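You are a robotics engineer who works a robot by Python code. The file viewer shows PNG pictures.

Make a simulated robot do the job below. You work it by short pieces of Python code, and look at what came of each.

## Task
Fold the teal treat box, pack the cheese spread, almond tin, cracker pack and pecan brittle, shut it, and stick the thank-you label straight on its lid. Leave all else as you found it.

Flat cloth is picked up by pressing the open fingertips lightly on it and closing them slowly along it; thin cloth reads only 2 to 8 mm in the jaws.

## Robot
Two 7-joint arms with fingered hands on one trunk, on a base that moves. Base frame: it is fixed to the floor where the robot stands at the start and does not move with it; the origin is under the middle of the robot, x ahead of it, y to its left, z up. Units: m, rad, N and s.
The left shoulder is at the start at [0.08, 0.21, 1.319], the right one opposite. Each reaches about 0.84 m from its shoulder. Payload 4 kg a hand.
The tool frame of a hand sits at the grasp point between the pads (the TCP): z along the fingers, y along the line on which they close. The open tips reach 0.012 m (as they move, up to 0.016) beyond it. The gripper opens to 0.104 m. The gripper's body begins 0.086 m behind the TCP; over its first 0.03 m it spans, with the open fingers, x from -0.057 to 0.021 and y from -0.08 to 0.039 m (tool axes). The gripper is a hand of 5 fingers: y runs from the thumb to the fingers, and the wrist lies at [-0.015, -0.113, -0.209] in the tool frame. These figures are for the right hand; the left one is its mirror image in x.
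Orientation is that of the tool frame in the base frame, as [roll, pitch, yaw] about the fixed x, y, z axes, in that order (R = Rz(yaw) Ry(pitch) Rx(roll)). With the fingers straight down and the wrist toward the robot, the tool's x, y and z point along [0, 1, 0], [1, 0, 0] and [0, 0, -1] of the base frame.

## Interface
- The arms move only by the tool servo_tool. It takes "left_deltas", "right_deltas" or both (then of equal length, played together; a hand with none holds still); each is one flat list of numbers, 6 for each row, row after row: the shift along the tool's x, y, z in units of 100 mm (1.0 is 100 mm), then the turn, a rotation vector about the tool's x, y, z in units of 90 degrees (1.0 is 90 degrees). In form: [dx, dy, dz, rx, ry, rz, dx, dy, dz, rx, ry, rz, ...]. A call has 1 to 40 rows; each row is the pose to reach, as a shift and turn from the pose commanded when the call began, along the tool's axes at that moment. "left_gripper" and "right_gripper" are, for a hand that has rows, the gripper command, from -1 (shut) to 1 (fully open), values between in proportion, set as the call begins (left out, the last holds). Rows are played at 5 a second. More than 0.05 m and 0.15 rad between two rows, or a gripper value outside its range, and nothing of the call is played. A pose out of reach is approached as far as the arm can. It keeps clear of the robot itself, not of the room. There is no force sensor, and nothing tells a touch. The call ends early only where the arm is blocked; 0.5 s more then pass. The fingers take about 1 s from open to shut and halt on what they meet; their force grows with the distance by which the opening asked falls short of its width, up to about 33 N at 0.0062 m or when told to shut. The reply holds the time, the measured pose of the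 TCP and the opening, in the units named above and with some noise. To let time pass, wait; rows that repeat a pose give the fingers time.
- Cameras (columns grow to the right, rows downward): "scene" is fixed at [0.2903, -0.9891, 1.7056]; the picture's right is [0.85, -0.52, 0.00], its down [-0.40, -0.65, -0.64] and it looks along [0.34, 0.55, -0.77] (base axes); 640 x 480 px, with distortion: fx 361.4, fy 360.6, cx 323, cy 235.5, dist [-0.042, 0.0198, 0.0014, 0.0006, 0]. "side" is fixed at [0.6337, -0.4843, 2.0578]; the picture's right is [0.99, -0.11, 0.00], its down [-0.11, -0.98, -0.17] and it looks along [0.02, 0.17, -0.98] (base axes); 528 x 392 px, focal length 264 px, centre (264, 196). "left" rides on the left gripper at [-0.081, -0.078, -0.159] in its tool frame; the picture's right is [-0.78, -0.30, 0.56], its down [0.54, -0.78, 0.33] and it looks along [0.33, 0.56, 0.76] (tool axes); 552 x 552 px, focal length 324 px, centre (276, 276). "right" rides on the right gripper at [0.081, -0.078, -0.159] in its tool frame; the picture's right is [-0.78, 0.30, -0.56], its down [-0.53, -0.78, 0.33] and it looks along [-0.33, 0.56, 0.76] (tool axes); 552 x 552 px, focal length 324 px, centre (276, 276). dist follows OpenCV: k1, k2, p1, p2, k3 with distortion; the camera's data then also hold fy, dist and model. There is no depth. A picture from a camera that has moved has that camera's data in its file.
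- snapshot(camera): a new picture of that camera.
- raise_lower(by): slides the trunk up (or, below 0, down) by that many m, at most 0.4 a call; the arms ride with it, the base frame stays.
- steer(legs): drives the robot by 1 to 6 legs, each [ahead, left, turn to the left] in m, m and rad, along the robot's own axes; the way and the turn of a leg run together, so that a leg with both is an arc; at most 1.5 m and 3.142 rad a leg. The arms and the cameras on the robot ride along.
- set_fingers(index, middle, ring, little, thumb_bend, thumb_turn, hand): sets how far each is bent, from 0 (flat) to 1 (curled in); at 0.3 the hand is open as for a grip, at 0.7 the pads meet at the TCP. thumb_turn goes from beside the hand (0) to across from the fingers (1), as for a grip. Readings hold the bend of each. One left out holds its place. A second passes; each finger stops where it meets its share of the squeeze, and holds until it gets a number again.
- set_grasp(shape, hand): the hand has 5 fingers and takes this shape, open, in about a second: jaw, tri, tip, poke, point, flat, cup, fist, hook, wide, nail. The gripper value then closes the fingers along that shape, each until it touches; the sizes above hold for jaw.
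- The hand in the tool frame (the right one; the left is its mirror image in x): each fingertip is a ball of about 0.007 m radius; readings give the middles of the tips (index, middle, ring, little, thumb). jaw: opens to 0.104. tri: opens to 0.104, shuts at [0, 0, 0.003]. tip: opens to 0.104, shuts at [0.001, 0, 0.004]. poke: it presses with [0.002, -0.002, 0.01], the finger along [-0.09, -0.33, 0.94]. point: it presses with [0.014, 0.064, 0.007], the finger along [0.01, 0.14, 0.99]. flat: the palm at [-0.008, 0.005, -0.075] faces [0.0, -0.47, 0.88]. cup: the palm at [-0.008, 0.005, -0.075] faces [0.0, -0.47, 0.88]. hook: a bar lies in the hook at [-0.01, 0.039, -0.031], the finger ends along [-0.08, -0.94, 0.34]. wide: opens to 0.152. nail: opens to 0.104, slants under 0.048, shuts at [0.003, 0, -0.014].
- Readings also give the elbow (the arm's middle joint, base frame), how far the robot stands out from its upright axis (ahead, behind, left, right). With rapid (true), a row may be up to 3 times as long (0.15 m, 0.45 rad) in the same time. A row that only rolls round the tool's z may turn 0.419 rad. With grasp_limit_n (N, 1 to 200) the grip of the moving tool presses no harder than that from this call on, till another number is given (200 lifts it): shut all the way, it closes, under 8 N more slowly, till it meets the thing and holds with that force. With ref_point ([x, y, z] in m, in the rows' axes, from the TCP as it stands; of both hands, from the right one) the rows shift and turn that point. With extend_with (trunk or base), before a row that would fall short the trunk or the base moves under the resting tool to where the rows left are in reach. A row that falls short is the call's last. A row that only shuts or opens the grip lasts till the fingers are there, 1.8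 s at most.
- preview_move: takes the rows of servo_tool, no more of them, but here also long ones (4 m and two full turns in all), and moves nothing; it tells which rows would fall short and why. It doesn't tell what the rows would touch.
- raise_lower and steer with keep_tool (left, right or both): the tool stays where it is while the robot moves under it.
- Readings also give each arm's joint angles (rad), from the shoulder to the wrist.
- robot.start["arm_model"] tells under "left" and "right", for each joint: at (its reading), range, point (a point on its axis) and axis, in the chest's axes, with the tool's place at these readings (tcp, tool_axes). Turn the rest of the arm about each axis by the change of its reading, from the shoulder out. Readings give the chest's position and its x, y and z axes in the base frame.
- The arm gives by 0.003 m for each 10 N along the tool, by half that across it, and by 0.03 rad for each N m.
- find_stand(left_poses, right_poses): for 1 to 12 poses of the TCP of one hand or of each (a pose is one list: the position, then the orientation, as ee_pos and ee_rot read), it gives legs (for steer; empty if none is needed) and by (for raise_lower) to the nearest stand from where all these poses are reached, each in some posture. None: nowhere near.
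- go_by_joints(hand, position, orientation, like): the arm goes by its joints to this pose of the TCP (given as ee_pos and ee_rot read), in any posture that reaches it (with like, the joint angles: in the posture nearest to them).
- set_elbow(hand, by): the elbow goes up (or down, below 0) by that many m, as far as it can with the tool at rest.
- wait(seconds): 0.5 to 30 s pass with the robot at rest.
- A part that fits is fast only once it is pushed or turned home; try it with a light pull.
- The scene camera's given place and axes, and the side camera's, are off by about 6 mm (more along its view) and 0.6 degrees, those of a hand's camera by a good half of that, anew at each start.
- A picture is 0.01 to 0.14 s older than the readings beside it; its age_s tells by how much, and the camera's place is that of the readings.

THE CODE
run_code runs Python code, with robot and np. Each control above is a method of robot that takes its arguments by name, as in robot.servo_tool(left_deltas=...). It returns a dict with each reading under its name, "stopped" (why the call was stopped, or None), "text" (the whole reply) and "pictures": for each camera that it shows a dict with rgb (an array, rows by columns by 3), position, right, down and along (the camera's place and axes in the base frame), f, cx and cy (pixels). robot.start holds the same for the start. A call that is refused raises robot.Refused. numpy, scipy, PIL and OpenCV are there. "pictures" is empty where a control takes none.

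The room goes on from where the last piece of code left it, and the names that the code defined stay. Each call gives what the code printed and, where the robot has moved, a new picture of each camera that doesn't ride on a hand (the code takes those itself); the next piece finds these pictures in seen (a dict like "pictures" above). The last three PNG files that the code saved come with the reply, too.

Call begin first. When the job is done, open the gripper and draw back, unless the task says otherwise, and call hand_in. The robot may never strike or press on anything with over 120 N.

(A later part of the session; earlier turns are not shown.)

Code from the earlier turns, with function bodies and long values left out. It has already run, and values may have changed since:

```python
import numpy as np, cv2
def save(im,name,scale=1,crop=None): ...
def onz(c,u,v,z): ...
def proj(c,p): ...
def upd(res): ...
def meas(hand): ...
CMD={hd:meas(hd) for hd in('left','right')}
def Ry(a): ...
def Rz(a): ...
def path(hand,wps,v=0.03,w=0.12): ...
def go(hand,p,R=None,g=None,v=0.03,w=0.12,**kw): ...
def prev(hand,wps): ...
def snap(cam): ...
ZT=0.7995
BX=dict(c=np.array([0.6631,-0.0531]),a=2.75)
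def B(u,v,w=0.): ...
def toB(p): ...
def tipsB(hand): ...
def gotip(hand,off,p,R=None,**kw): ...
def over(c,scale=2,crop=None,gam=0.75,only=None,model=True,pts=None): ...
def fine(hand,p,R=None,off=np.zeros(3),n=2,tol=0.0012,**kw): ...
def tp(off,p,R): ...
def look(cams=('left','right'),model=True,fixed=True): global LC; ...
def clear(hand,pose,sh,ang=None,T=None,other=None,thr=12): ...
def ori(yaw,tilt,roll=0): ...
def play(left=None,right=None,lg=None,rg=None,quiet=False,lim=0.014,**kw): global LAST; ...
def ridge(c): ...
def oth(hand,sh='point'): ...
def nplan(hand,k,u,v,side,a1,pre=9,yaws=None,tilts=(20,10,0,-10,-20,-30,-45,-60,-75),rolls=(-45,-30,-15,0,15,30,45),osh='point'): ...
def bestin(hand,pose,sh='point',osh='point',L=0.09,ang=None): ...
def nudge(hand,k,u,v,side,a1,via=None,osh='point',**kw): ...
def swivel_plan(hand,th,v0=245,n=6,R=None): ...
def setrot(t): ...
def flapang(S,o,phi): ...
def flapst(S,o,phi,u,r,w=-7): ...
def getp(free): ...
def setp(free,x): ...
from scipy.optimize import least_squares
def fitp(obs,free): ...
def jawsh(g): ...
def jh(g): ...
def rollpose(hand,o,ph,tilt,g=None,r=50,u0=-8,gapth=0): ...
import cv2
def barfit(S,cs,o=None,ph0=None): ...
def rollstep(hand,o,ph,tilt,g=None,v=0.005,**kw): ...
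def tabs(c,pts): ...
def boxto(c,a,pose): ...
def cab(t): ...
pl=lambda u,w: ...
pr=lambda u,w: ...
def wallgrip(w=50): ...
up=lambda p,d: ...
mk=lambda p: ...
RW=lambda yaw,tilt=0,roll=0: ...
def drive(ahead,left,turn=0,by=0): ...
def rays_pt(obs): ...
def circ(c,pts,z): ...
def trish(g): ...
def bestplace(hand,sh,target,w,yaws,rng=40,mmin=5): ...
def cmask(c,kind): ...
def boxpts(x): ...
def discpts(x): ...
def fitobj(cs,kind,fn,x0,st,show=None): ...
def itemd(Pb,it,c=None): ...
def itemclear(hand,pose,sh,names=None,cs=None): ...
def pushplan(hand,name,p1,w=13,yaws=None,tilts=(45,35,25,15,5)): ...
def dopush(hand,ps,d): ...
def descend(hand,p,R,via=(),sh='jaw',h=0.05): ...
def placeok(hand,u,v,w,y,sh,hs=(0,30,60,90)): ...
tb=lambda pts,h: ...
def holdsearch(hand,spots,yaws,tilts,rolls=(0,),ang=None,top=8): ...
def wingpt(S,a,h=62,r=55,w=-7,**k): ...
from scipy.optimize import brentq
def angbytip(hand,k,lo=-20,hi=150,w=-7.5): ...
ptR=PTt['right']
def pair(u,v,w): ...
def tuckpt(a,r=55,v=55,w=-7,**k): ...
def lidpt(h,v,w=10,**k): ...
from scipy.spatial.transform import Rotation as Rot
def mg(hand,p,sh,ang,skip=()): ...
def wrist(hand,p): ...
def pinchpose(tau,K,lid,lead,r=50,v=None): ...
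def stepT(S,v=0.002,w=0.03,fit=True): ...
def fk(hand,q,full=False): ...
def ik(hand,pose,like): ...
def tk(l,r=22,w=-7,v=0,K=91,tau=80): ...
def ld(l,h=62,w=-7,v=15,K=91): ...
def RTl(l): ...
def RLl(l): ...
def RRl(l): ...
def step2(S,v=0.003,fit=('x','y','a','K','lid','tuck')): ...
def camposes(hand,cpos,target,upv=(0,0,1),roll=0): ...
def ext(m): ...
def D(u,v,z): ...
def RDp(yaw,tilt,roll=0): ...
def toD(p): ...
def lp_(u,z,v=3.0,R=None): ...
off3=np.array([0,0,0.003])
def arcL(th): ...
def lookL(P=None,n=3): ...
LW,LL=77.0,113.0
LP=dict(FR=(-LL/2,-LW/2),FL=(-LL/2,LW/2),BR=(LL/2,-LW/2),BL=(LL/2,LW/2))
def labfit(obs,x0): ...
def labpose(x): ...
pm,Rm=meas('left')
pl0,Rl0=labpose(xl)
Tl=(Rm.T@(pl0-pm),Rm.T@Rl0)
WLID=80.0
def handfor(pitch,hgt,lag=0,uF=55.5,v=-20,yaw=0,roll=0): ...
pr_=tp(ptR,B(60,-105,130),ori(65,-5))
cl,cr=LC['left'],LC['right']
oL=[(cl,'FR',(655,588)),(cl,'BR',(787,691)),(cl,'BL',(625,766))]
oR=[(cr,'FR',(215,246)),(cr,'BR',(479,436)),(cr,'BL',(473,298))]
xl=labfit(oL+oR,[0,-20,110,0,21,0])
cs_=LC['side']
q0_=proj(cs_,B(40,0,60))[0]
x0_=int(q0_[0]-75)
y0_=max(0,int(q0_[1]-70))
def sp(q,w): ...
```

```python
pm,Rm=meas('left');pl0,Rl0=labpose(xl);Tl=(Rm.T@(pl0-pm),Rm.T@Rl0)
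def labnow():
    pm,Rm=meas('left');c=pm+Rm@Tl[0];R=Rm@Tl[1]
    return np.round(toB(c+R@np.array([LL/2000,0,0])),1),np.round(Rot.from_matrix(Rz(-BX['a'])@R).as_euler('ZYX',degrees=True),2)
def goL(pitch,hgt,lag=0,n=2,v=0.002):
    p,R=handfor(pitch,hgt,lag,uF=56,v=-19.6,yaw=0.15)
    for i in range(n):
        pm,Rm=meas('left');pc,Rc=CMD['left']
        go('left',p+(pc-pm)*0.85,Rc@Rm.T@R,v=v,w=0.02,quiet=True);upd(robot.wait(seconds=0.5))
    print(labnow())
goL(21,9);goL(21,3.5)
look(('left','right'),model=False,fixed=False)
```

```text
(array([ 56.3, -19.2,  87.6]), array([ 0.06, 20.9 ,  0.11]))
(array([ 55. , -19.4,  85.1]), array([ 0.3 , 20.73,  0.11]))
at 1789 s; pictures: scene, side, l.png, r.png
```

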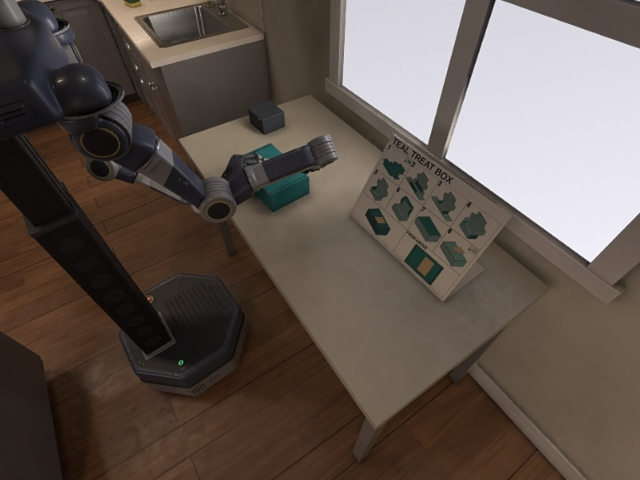

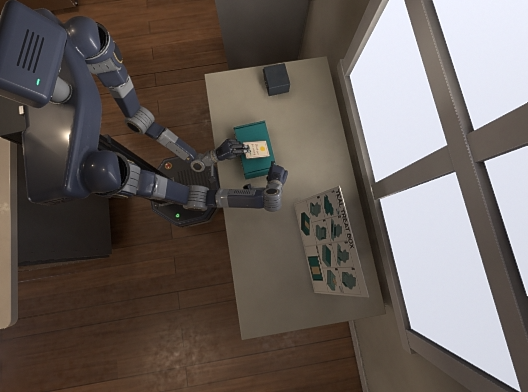

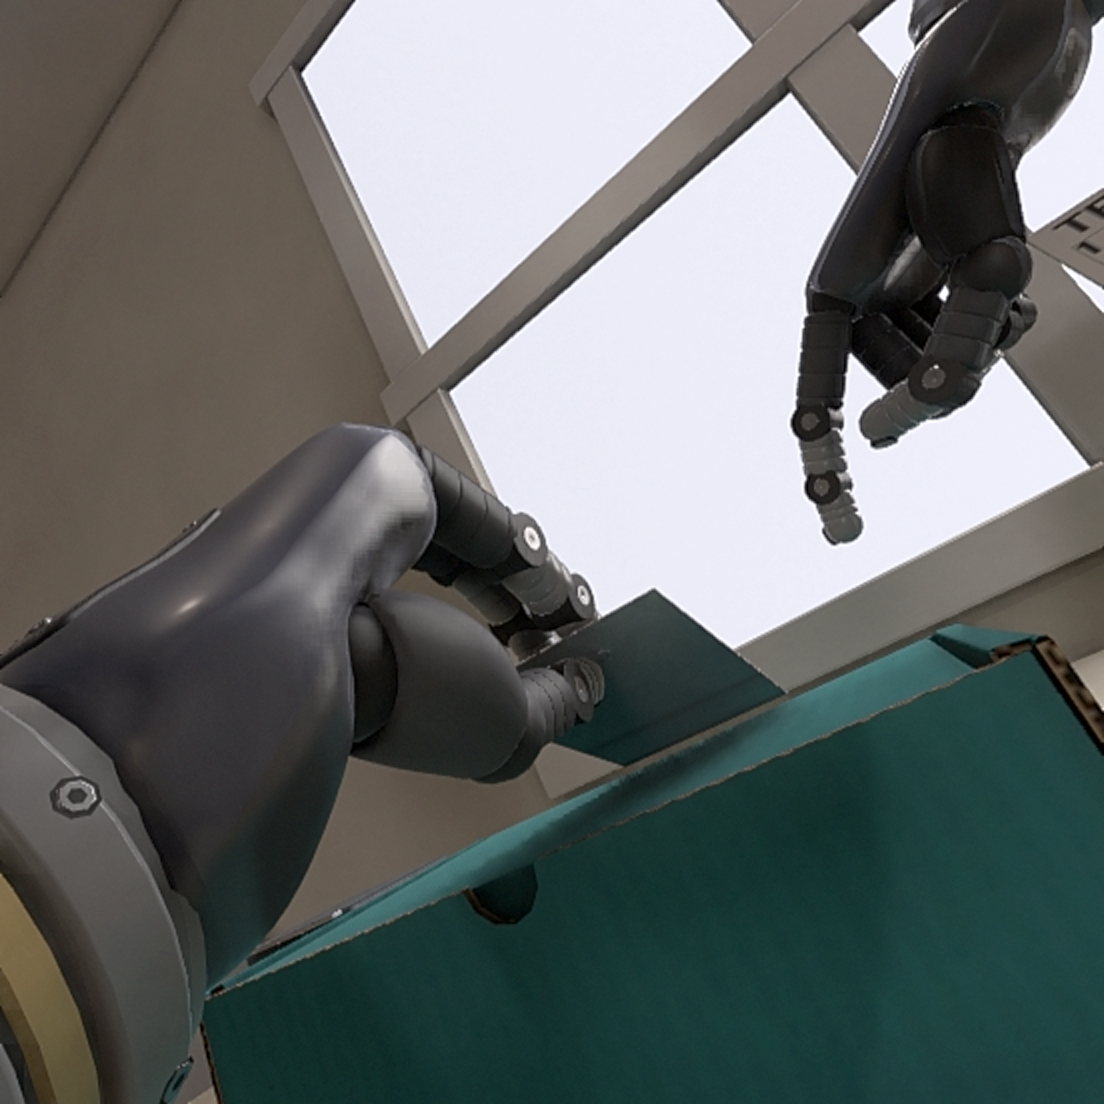

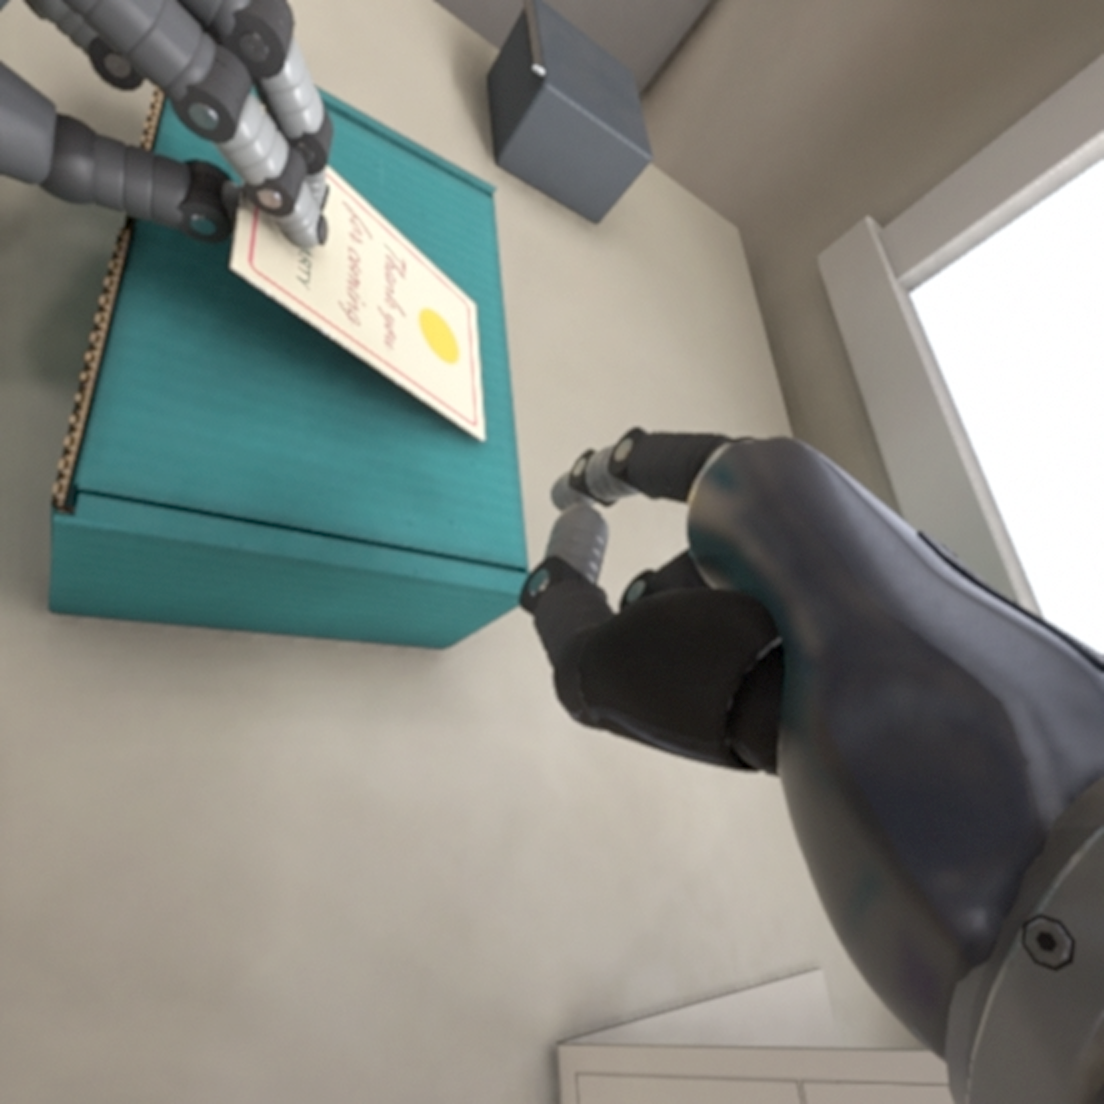

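```python
pm,Rm=meas('left');pc,Rc=CMD['left'];dp=pc-pm;dR=Rc@Rm.T
def cmdL(pitch,hgt,lag=0):
    p,R=handfor(pitch,hgt,lag,uF=56,v=-19.6,yaw=0.15);return (p+dp*0.7,dR@R)
play(left=path('left',[cmdL(21,0.5),cmdL(18.5,0,2),cmdL(16,0,4)],0.0015,0.02))
upd(robot.wait(seconds=0.5));print(labnow(),tipsB('left')[4])
RP_=ori(65,-3)
print(fine('right',B(46,-20,104),RP_,ptR,v=0.008))
upd(robot.wait(seconds=0.5))
look(('left','right'),model=False,fixed=False)
```

```text
left [ 0.6113 -0.0705  0.9082] err mm [-1.7 -0.6 -1.5] deg [-0.2  0.2 -0.6] gap 0.0
(array([ 54.1, -20.6,  72.3]), array([-0.  , 20.44, -0.13])) [-36.7 -19.7 104.1]
[ 45.5634 -19.1143 104.345 ]
at 1796 s; pictures: scene, side, l.png, r.png
```

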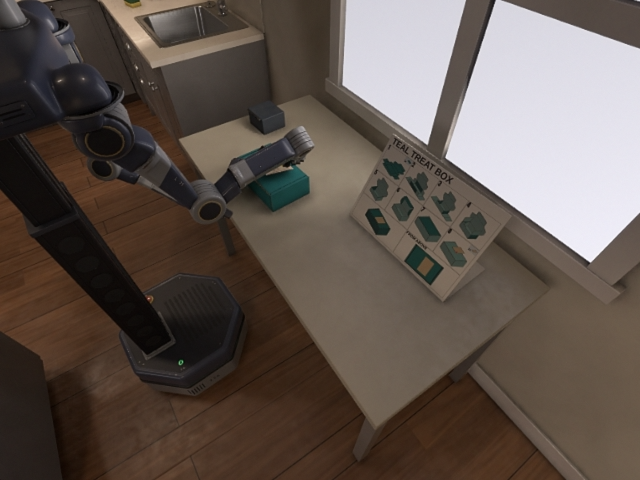

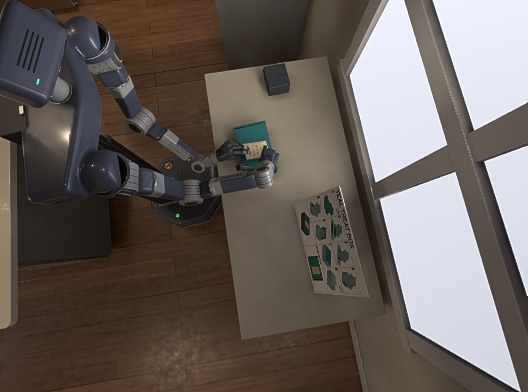

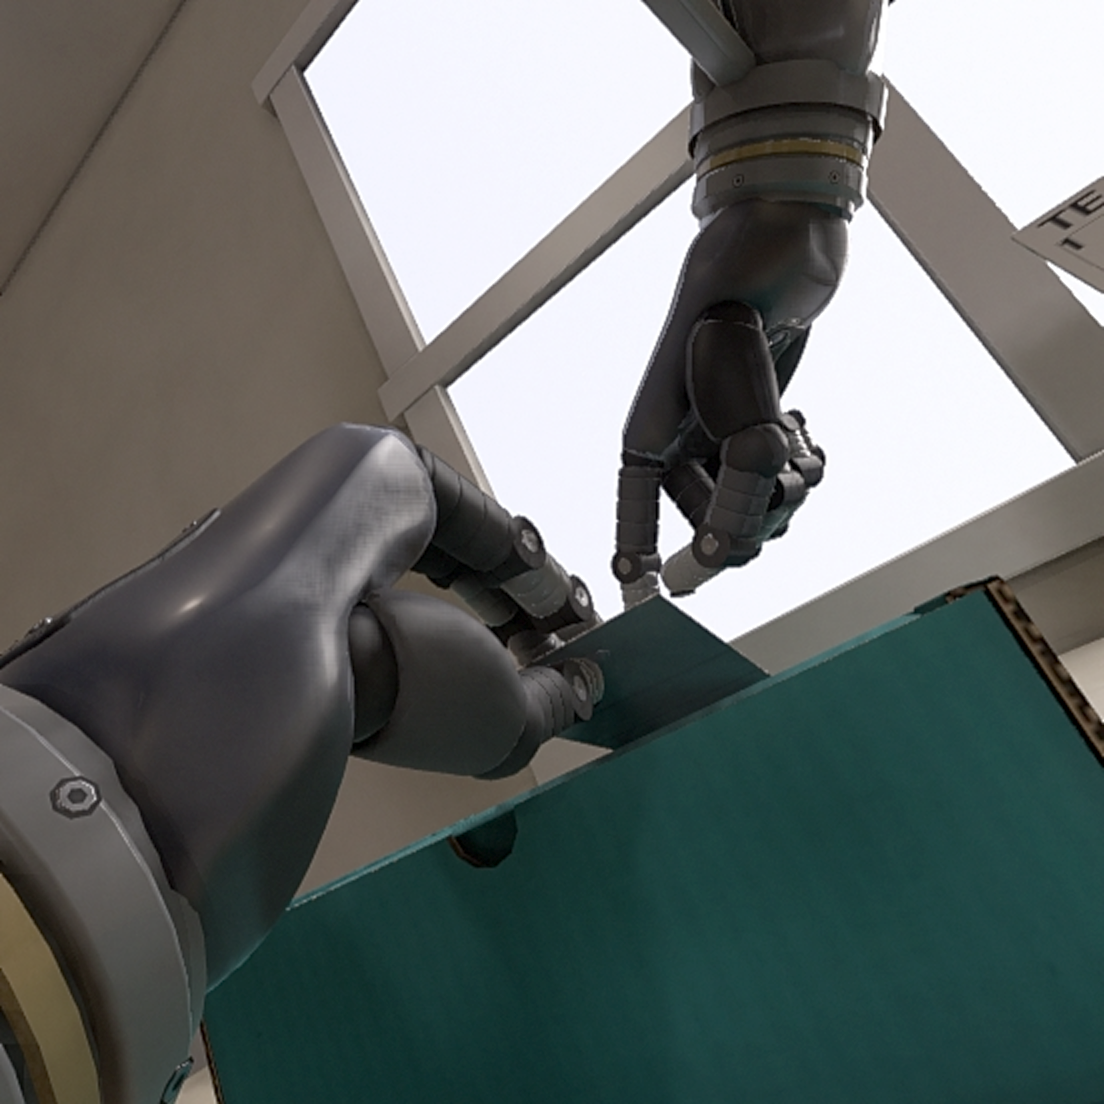

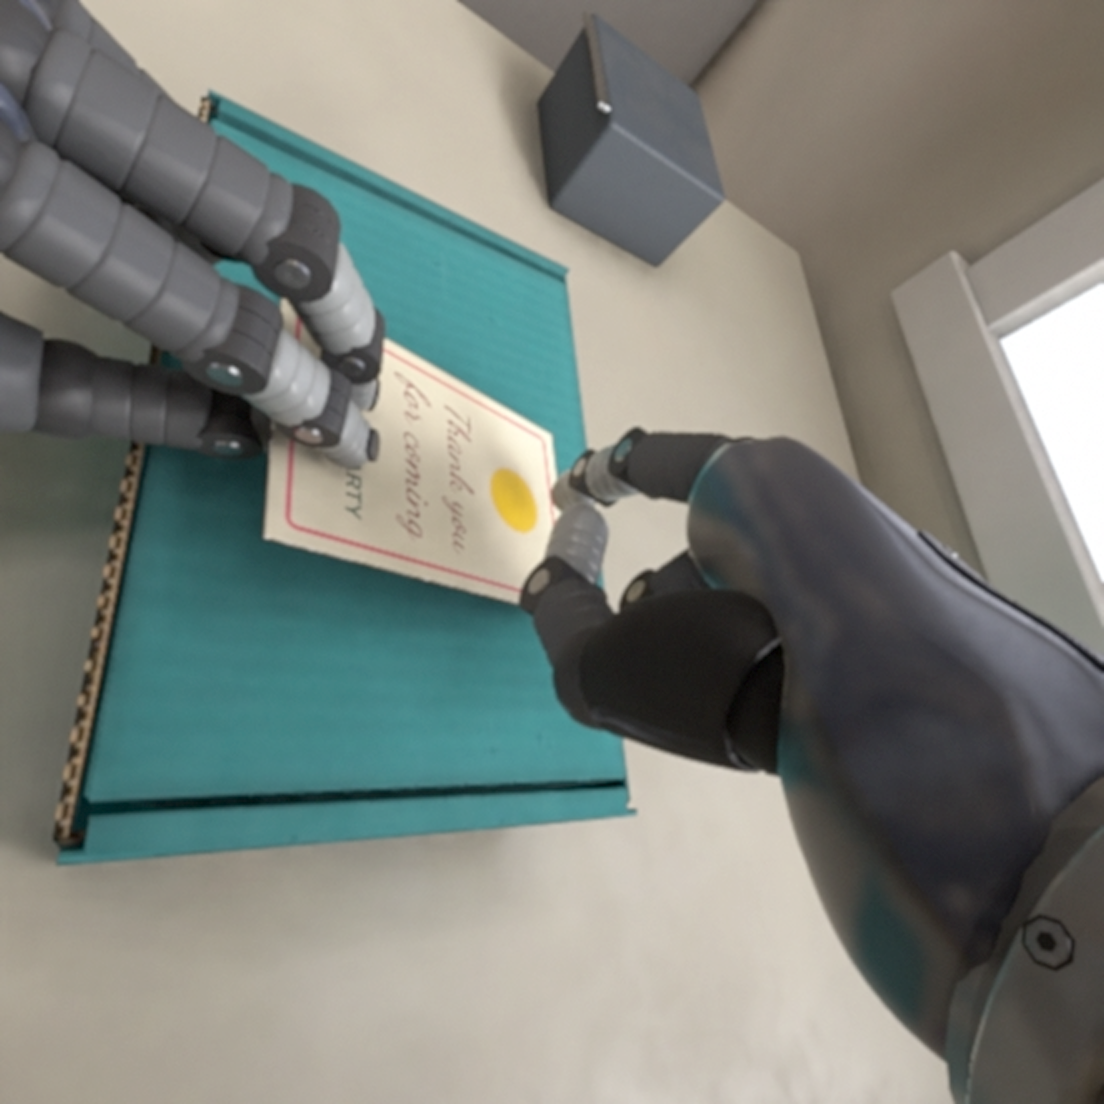

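```python
cl,cr=LC['left'],LC['right']
for nm,q,w in (('lidBR',(624,781),80),('lidBL',(565,279),80),('lidFR',(84,802),79),('lidFL',(214,131),79),('labBL',(553,434),80.5)):
    print(nm,np.round(toB(onz(cr,q[0]/2-.25,q[1]/2-.25,ZT+w/1000)),1))
p,e_=rays_pt([(cl,(661,595)),(cr,(264,537))]);print('labFR',np.round(toB(p),1),e_)
# right edge of the label: plane through camera and the edge's image, cut with a 16 deg slope
for q in ((264,537),(390,570),(520,604)):
    o=np.array(cr['position']);d=onz(cr,q[0]/2-.25,q[1]/2-.25,0)-o
    f=lambda s:(lambda b:b[2]-(80.5+(56-b[0])*np.tan(np.radians(17.3))))(toB(o+s*d))
    s=brentq(f,0.01,0.5);print(np.round(toB(o+s*d),1))
```

```text
lidBR [  74.1 -108.8   80. ]
lidBL [ 74.1 112.9  80. ]
lidFR [ -73.1 -108.7   79. ]
lidFL [-72.4 103.1  79. ]
labBL [58.  22.1 80.5]
labFR [-49.9 -58.1 112.6] [0.5, 0.5]
[-50.1 -58.1 113.6]
[-17.3 -56.7 103.3]
[ 32.4 -54.7  87.9]
at 1796 s; pictures: none, as the robot has not moved
```

```python
play(right=path('right',[tp(ptR,B(55,-60,125),ori(65,-5)),pr_],0.012,0.1))
upd(robot.wait(seconds=0.7))
look(('left','right'),model=False,fixed=False)
cr=LC['right'];save(over(cr,4,(80,70,290,250),model=False),'z.png')
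```

```text
right [ 0.7093 -0.2097  0.9259] err mm [-2.1 -0.6  2.3] deg [-0.2 -0.1  0. ] gap 0.0958
at 1799 s; pictures: scene, side, l.png, r.png, z.png
```

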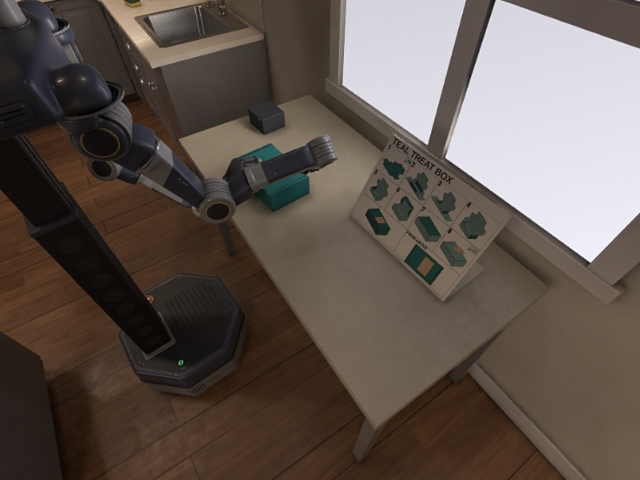

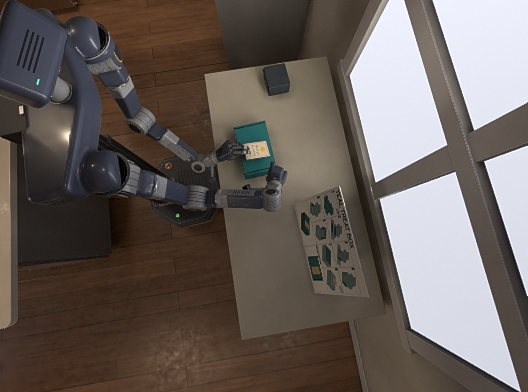

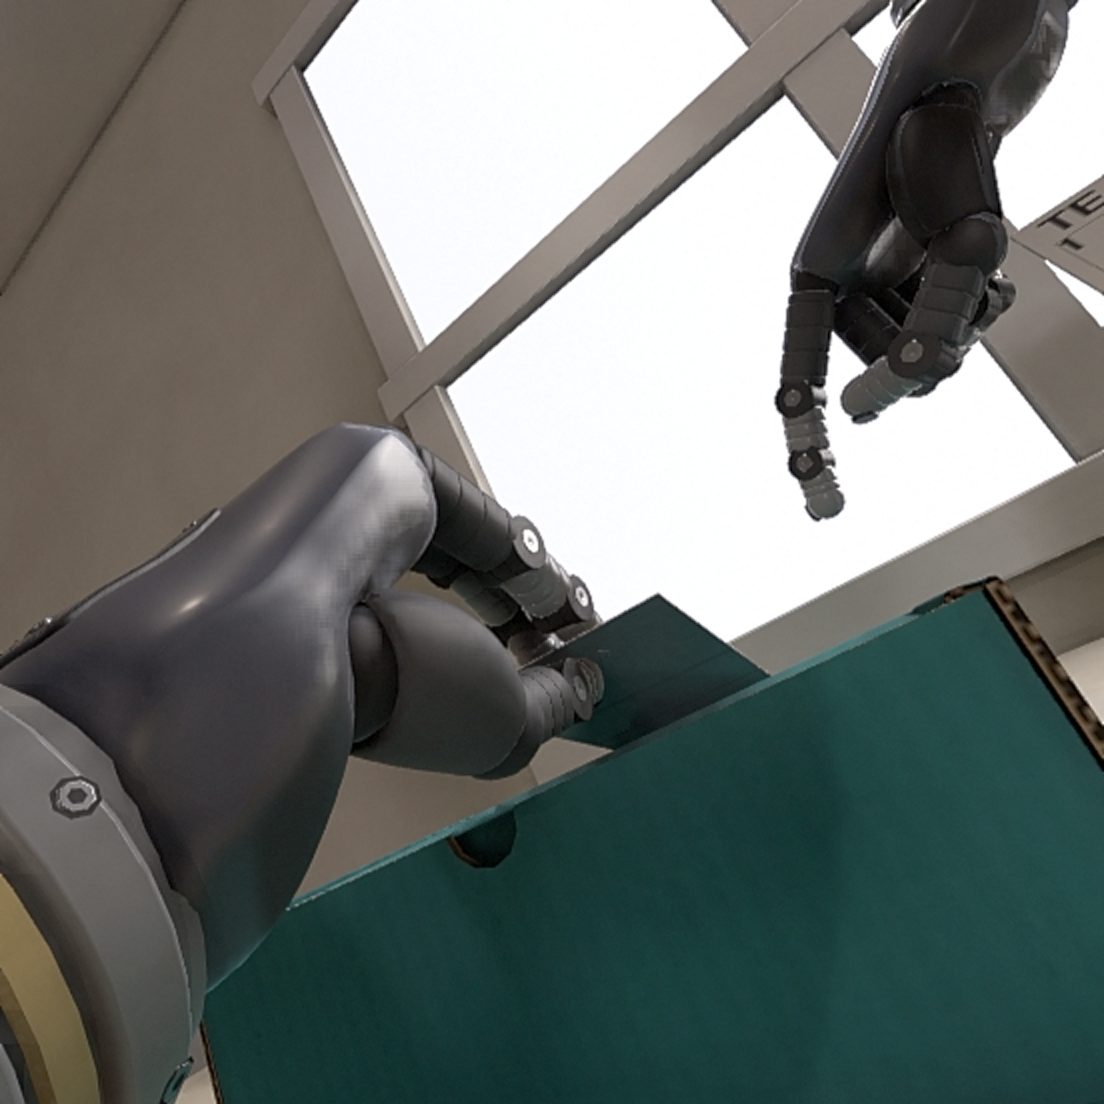

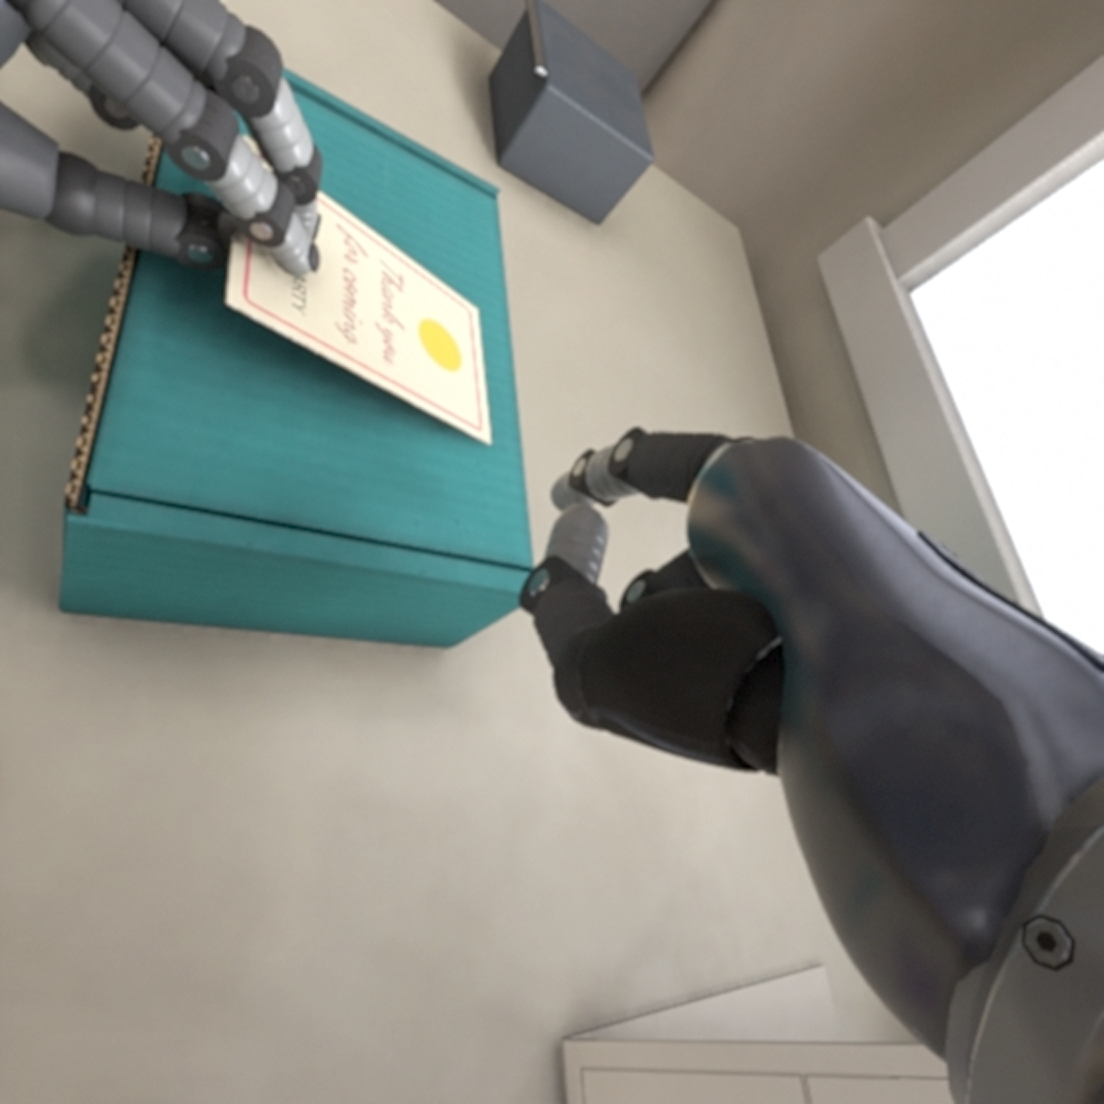

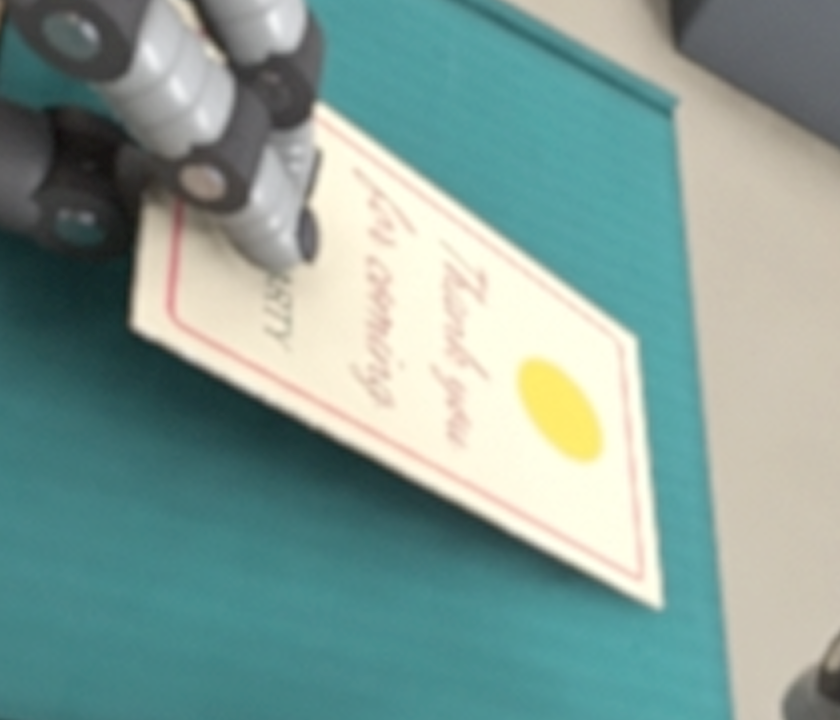

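```python
cl,cr=LC['left'],LC['right']
def zq(x,y): return (2*(80+x/4),2*(70+y/4))
for nm,q,w in (('lidBR',(531,569),80),('lidBL',(497,196),80),('lidFR',(88,490),79),('labBL',zq(637,336),80.5),('labBR',zq(663,609),80.5)):
    print(nm,np.round(toB(onz(cr,q[0]/2-.25,q[1]/2-.25,ZT+w/1000)),1))
p,e_=rays_pt([(cl,(661,595)),(cr,zq(129,326))]);print('labFR',np.round(toB(p),1),e_)
p,e_=rays_pt([(cl,(769,676)),(cr,zq(663,609))]);print('labBR',np.round(toB(p),1),e_)
```

```text
lidBR [  74.1 -108.3   80. ]
lidBL [ 74.6 115.4  80. ]
lidFR [ -73.6 -109.2   79. ]
labBL [57.3 23.9 80.5]
labBR [ 59.1 -53.   80.5]
labFR [-50.8 -58.6 112.6] [0.5, 0.5]
labBR [ 57.8 -54.5  82.5] [0.2, 0.2]
at 1799 s; pictures: none, as the robot has not moved
```

```python
def swing(deg,dz=0.0):
    pc,Rc=CMD['left'];piv=B(58,-15,80);Rr=Rz(deg)
    play(left=path('left',[(piv+Rr@(pc-piv)+[0,0,dz],Rr@Rc)],0.001,0.01));upd(robot.wait(seconds=0.7))
m0=meas('left')
swing(-1.8,0.002)
m1=meas('left');print(toB(m1[0])-toB(m0[0]),np.degrees(Rot.from_matrix(m1[1]@m0[1].T).as_rotvec()))
cr0=cr;cl=snap('left');cr=snap('right')
def tanmask(c):
    f=cv2.GaussianBlur(c['rgb'].astype(np.float32),(0,0),0.7);return f
a=over(cr0,4,(80,70,290,250),model=False);b=over(cr,4,(80,70,290,250),model=False)
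save(b,'z.png');save(np.dstack([a[...,0],b[...,0],b[...,0]]),'d.png');save(over(cl,4,(250,260,420,400),model=False),'l.png')
```

```text
left [ 0.6105 -0.0666  0.9097] err mm [-2.2  0.4 -2. ] deg [ 0.1 -0.3 -0.3] gap 0.0
[-0.7841  3.7128  1.2   ] [ 0.1791 -0.5557 -1.8105]
at 1801 s; pictures: scene, side, z.png, d.png, l.png
```

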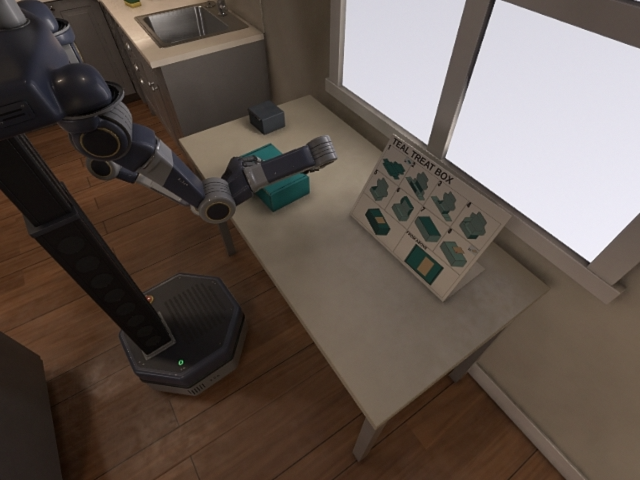

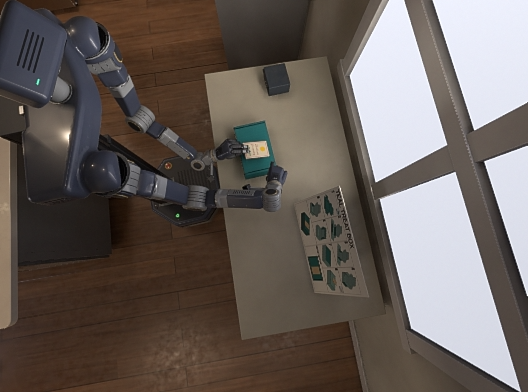

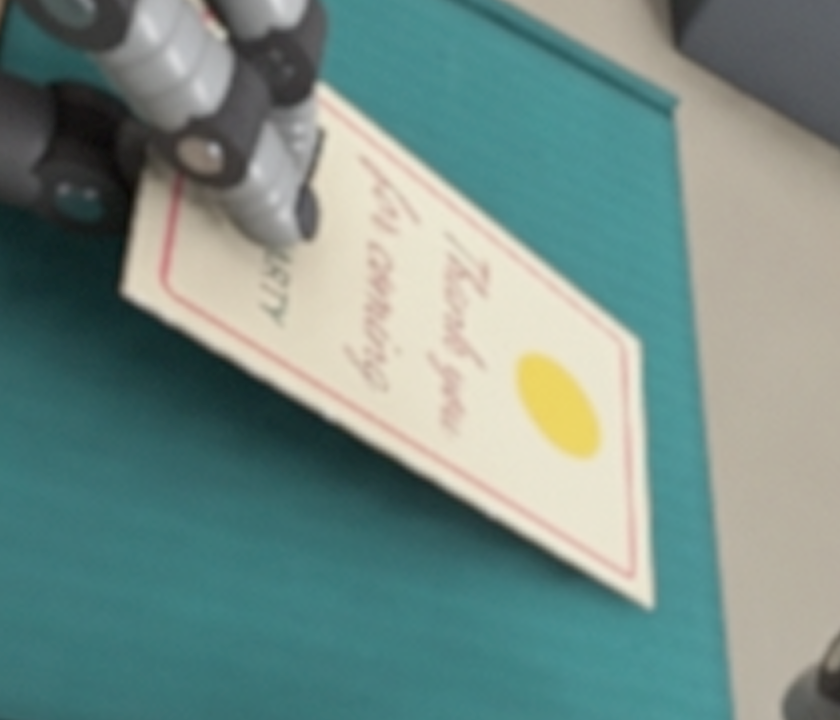

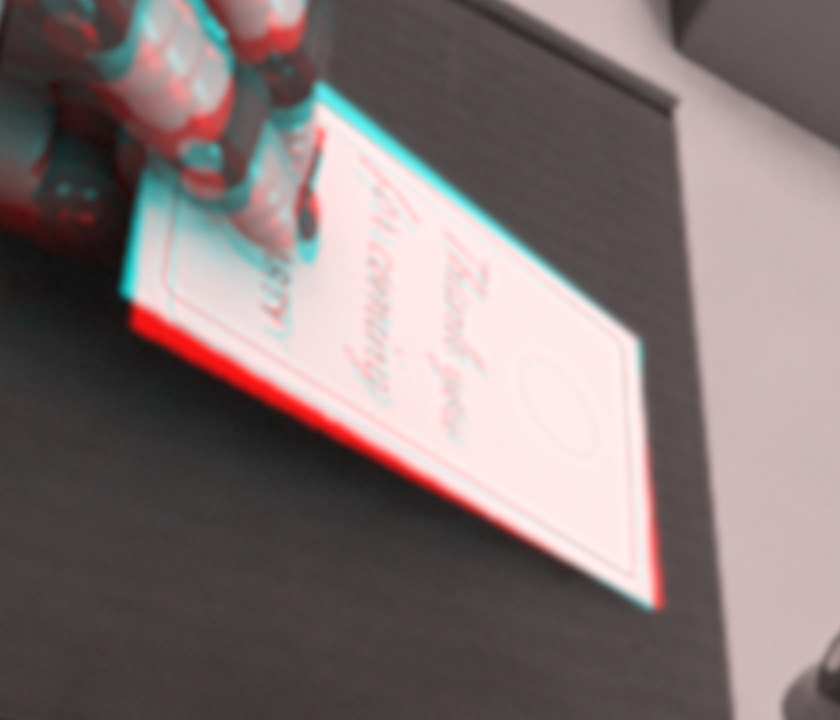

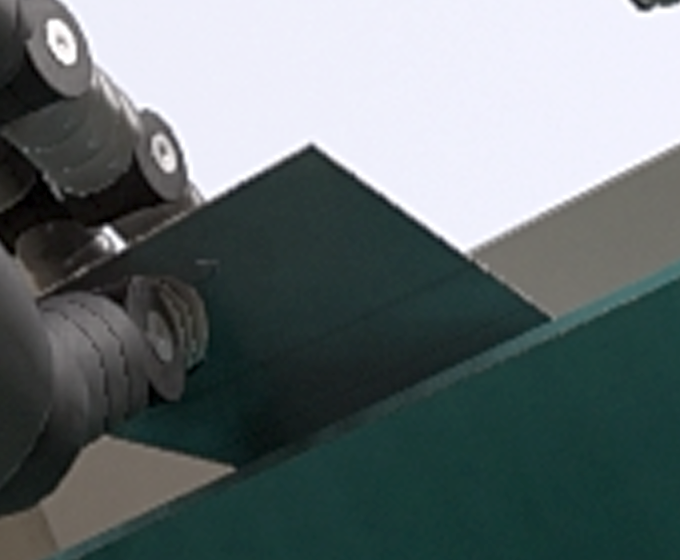

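```python
print(BX)
print(zq(641,343),zq(654,610),zq(120,291))
```

```text
{'c': array([ 0.6463, -0.048 ]), 'a': np.float64(6.509780192996951)}
(480.5, 311.5) (487.0, 445.0) (220.0, 285.5)
at 1801 s; pictures: none, as the robot has not moved
```

```python
for nm,q in (('BL',(641,343)),('BR',(654,610))):
    x,y=zq(*q);print(nm,np.round(toB(onz(cr,x/2-.25,y/2-.25,ZT+0.0805)),1))
p,e=rays_pt([(cr,zq(120,291)),(cl,(656,593))]);print('FR',np.round(toB(p),1),e)
look(model=False)
print(tipsB('left'),tipsB('right'),WLID,LP,LL)
```

```text
BL [58.2 22.2 80.5]
BR [ 56.8 -54.   80.5]
FR [-53.  -54.7 115.1] [0.2, 0.2]
[[ -32.2  -22.9  113.5]
 [ -32.8   -6.5  114.5]
 [-101.7   11.2  123. ]
 [-107.7   23.5  124.2]
 [ -37.4  -15.9  105.3]] [[  58.5 -104.8  132.8]
 [  47.  -183.   182.9]
 [  60.8 -191.6  187.2]
 [  71.7 -196.   191.4]
 [  40.4 -134.   157. ]] 80.0 {'FR': (-56.5, -38.5), 'FL': (-56.5, 38.5), 'BR': (56.5, -38.5), 'BL': (56.5, 38.5)} 113.0
at 1801 s; pictures: l.png, r.png, s.png
```

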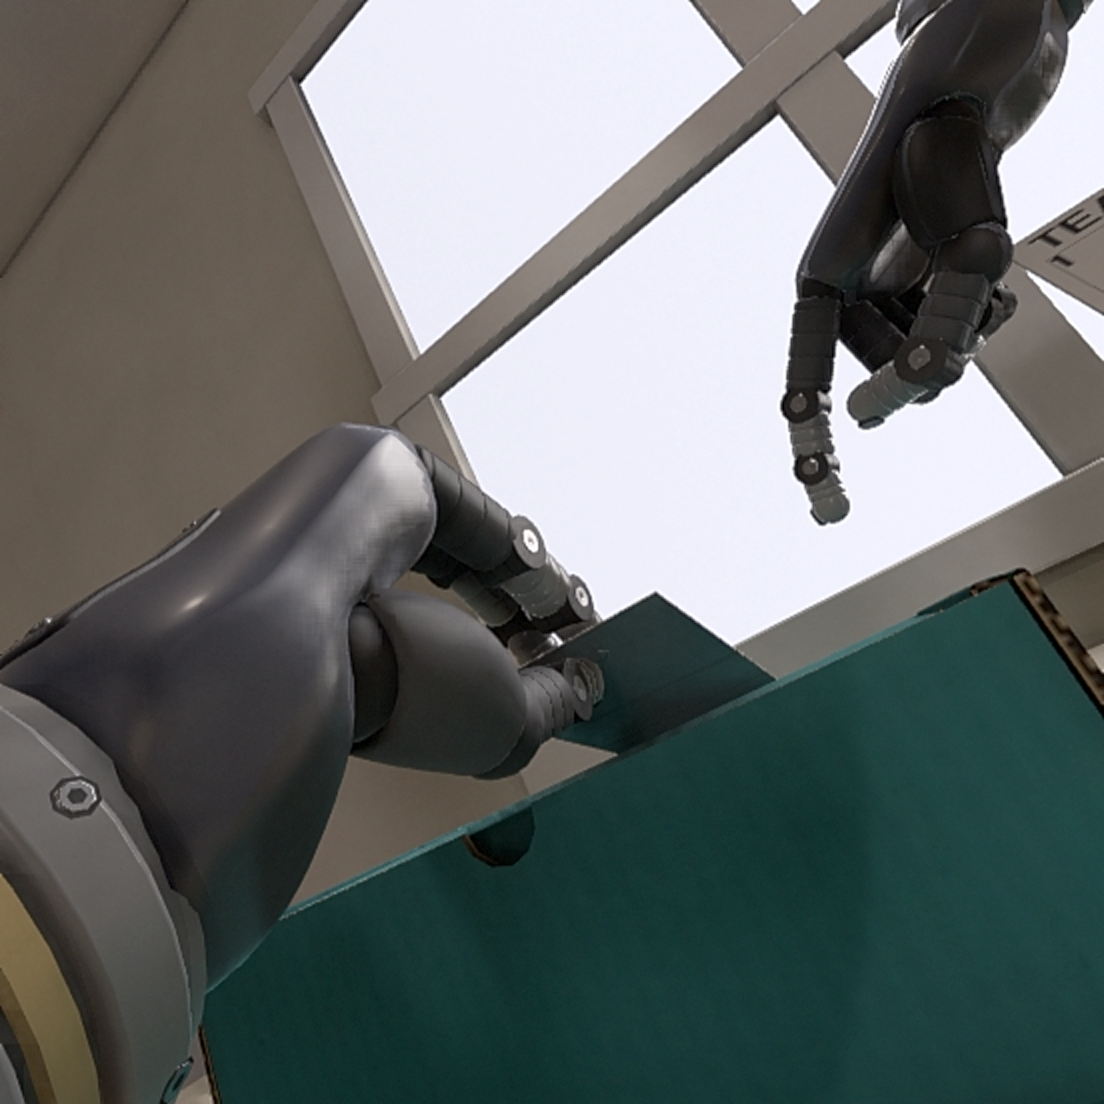

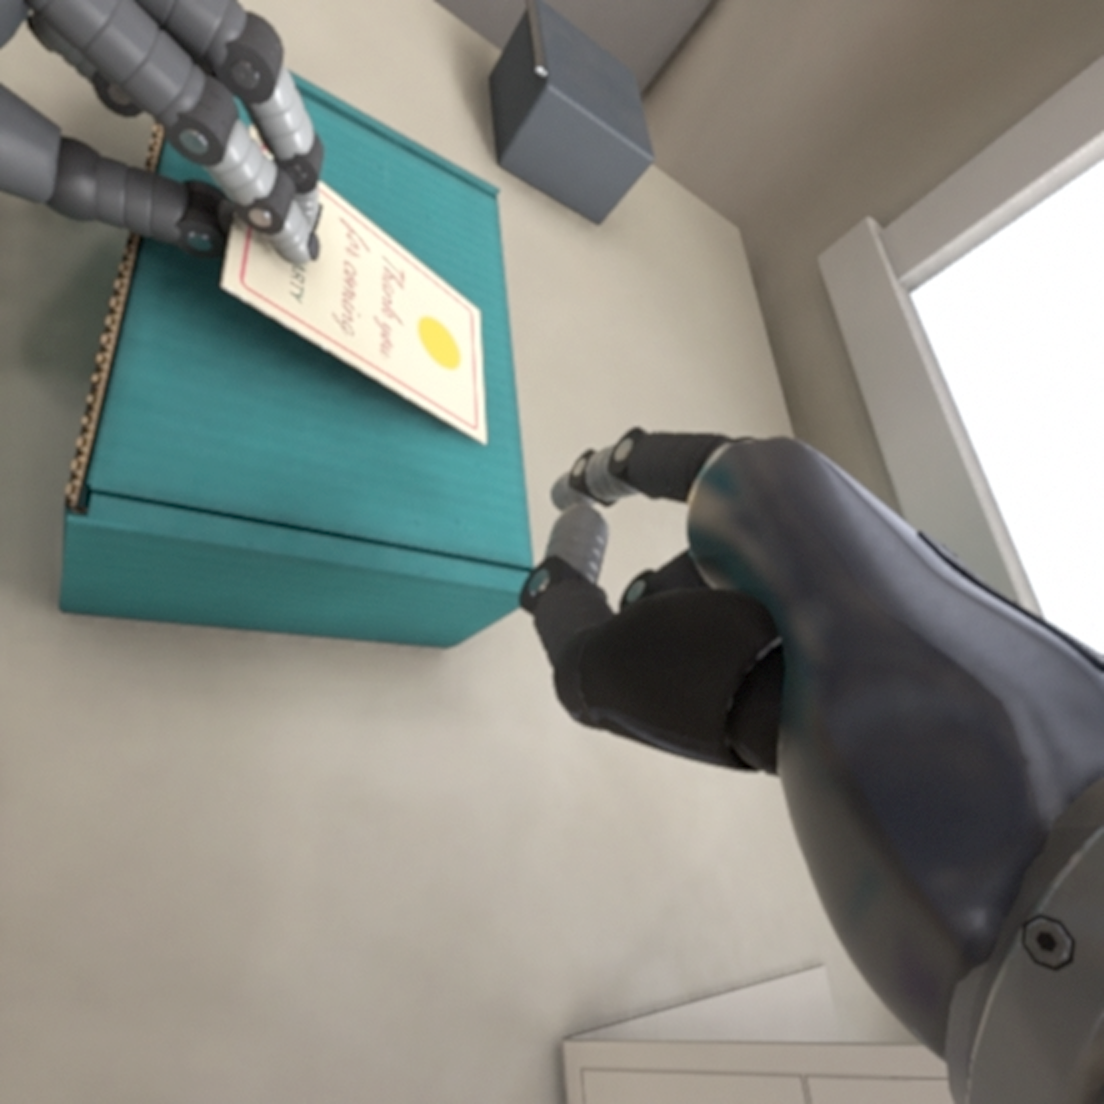

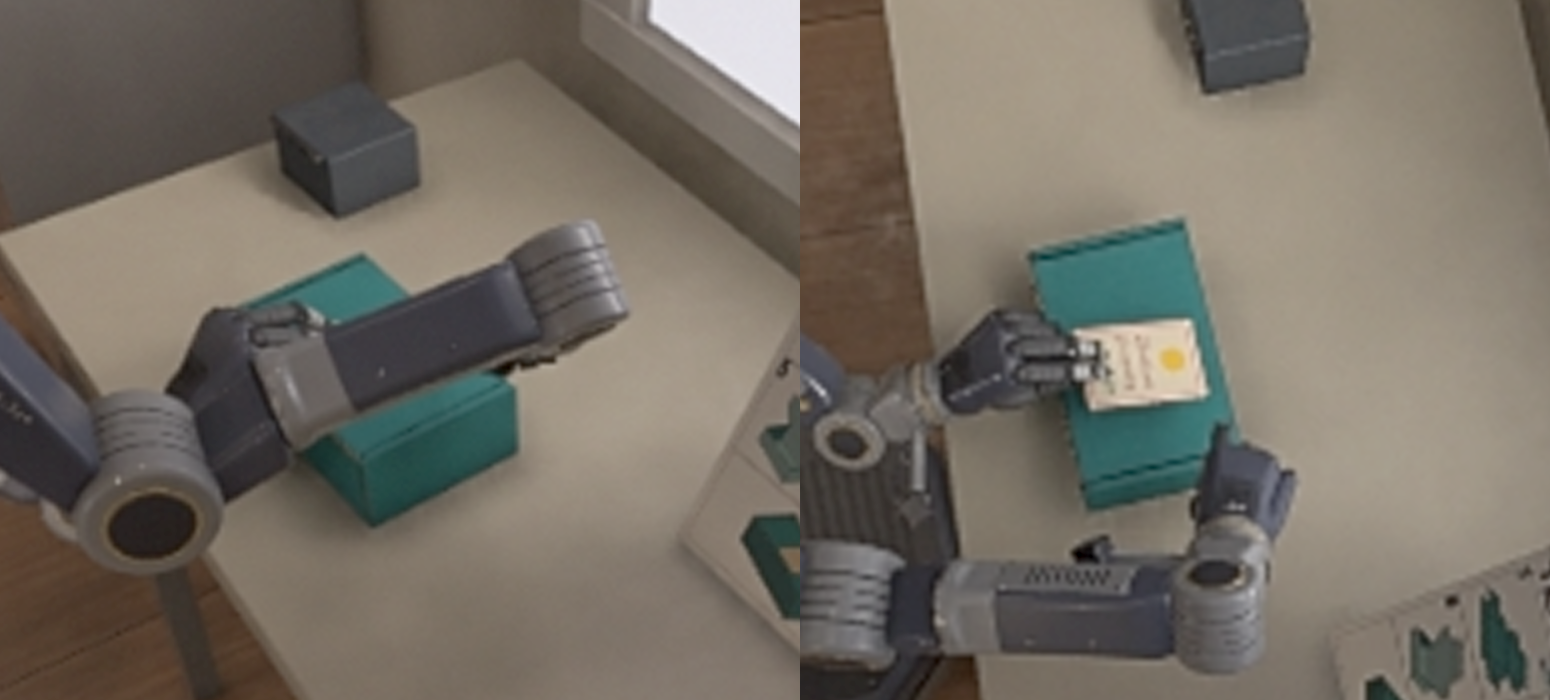

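```python
o_=oth('left','tri') if False else None
gotip('right',ptR,B(48,-17,115),RP_,v=0.012)
print(fine('right',B(48,-17,97),RP_,ptR,v=0.006))
robot.wait(seconds=0.5)
print(tipsB('right')[0])
look(('right',),model=False,fixed=True)
```

```text
right [ 0.6888 -0.1242  0.9105] err mm [-0.7 -1.  -0.3] deg [0.3 0.  0.1] gap 0.0958
[ 47.278  -17.5238  96.7933]
[ 47.9 -17.1  97.3]
at 1805 s; pictures: scene, side, r.png, s.png
```

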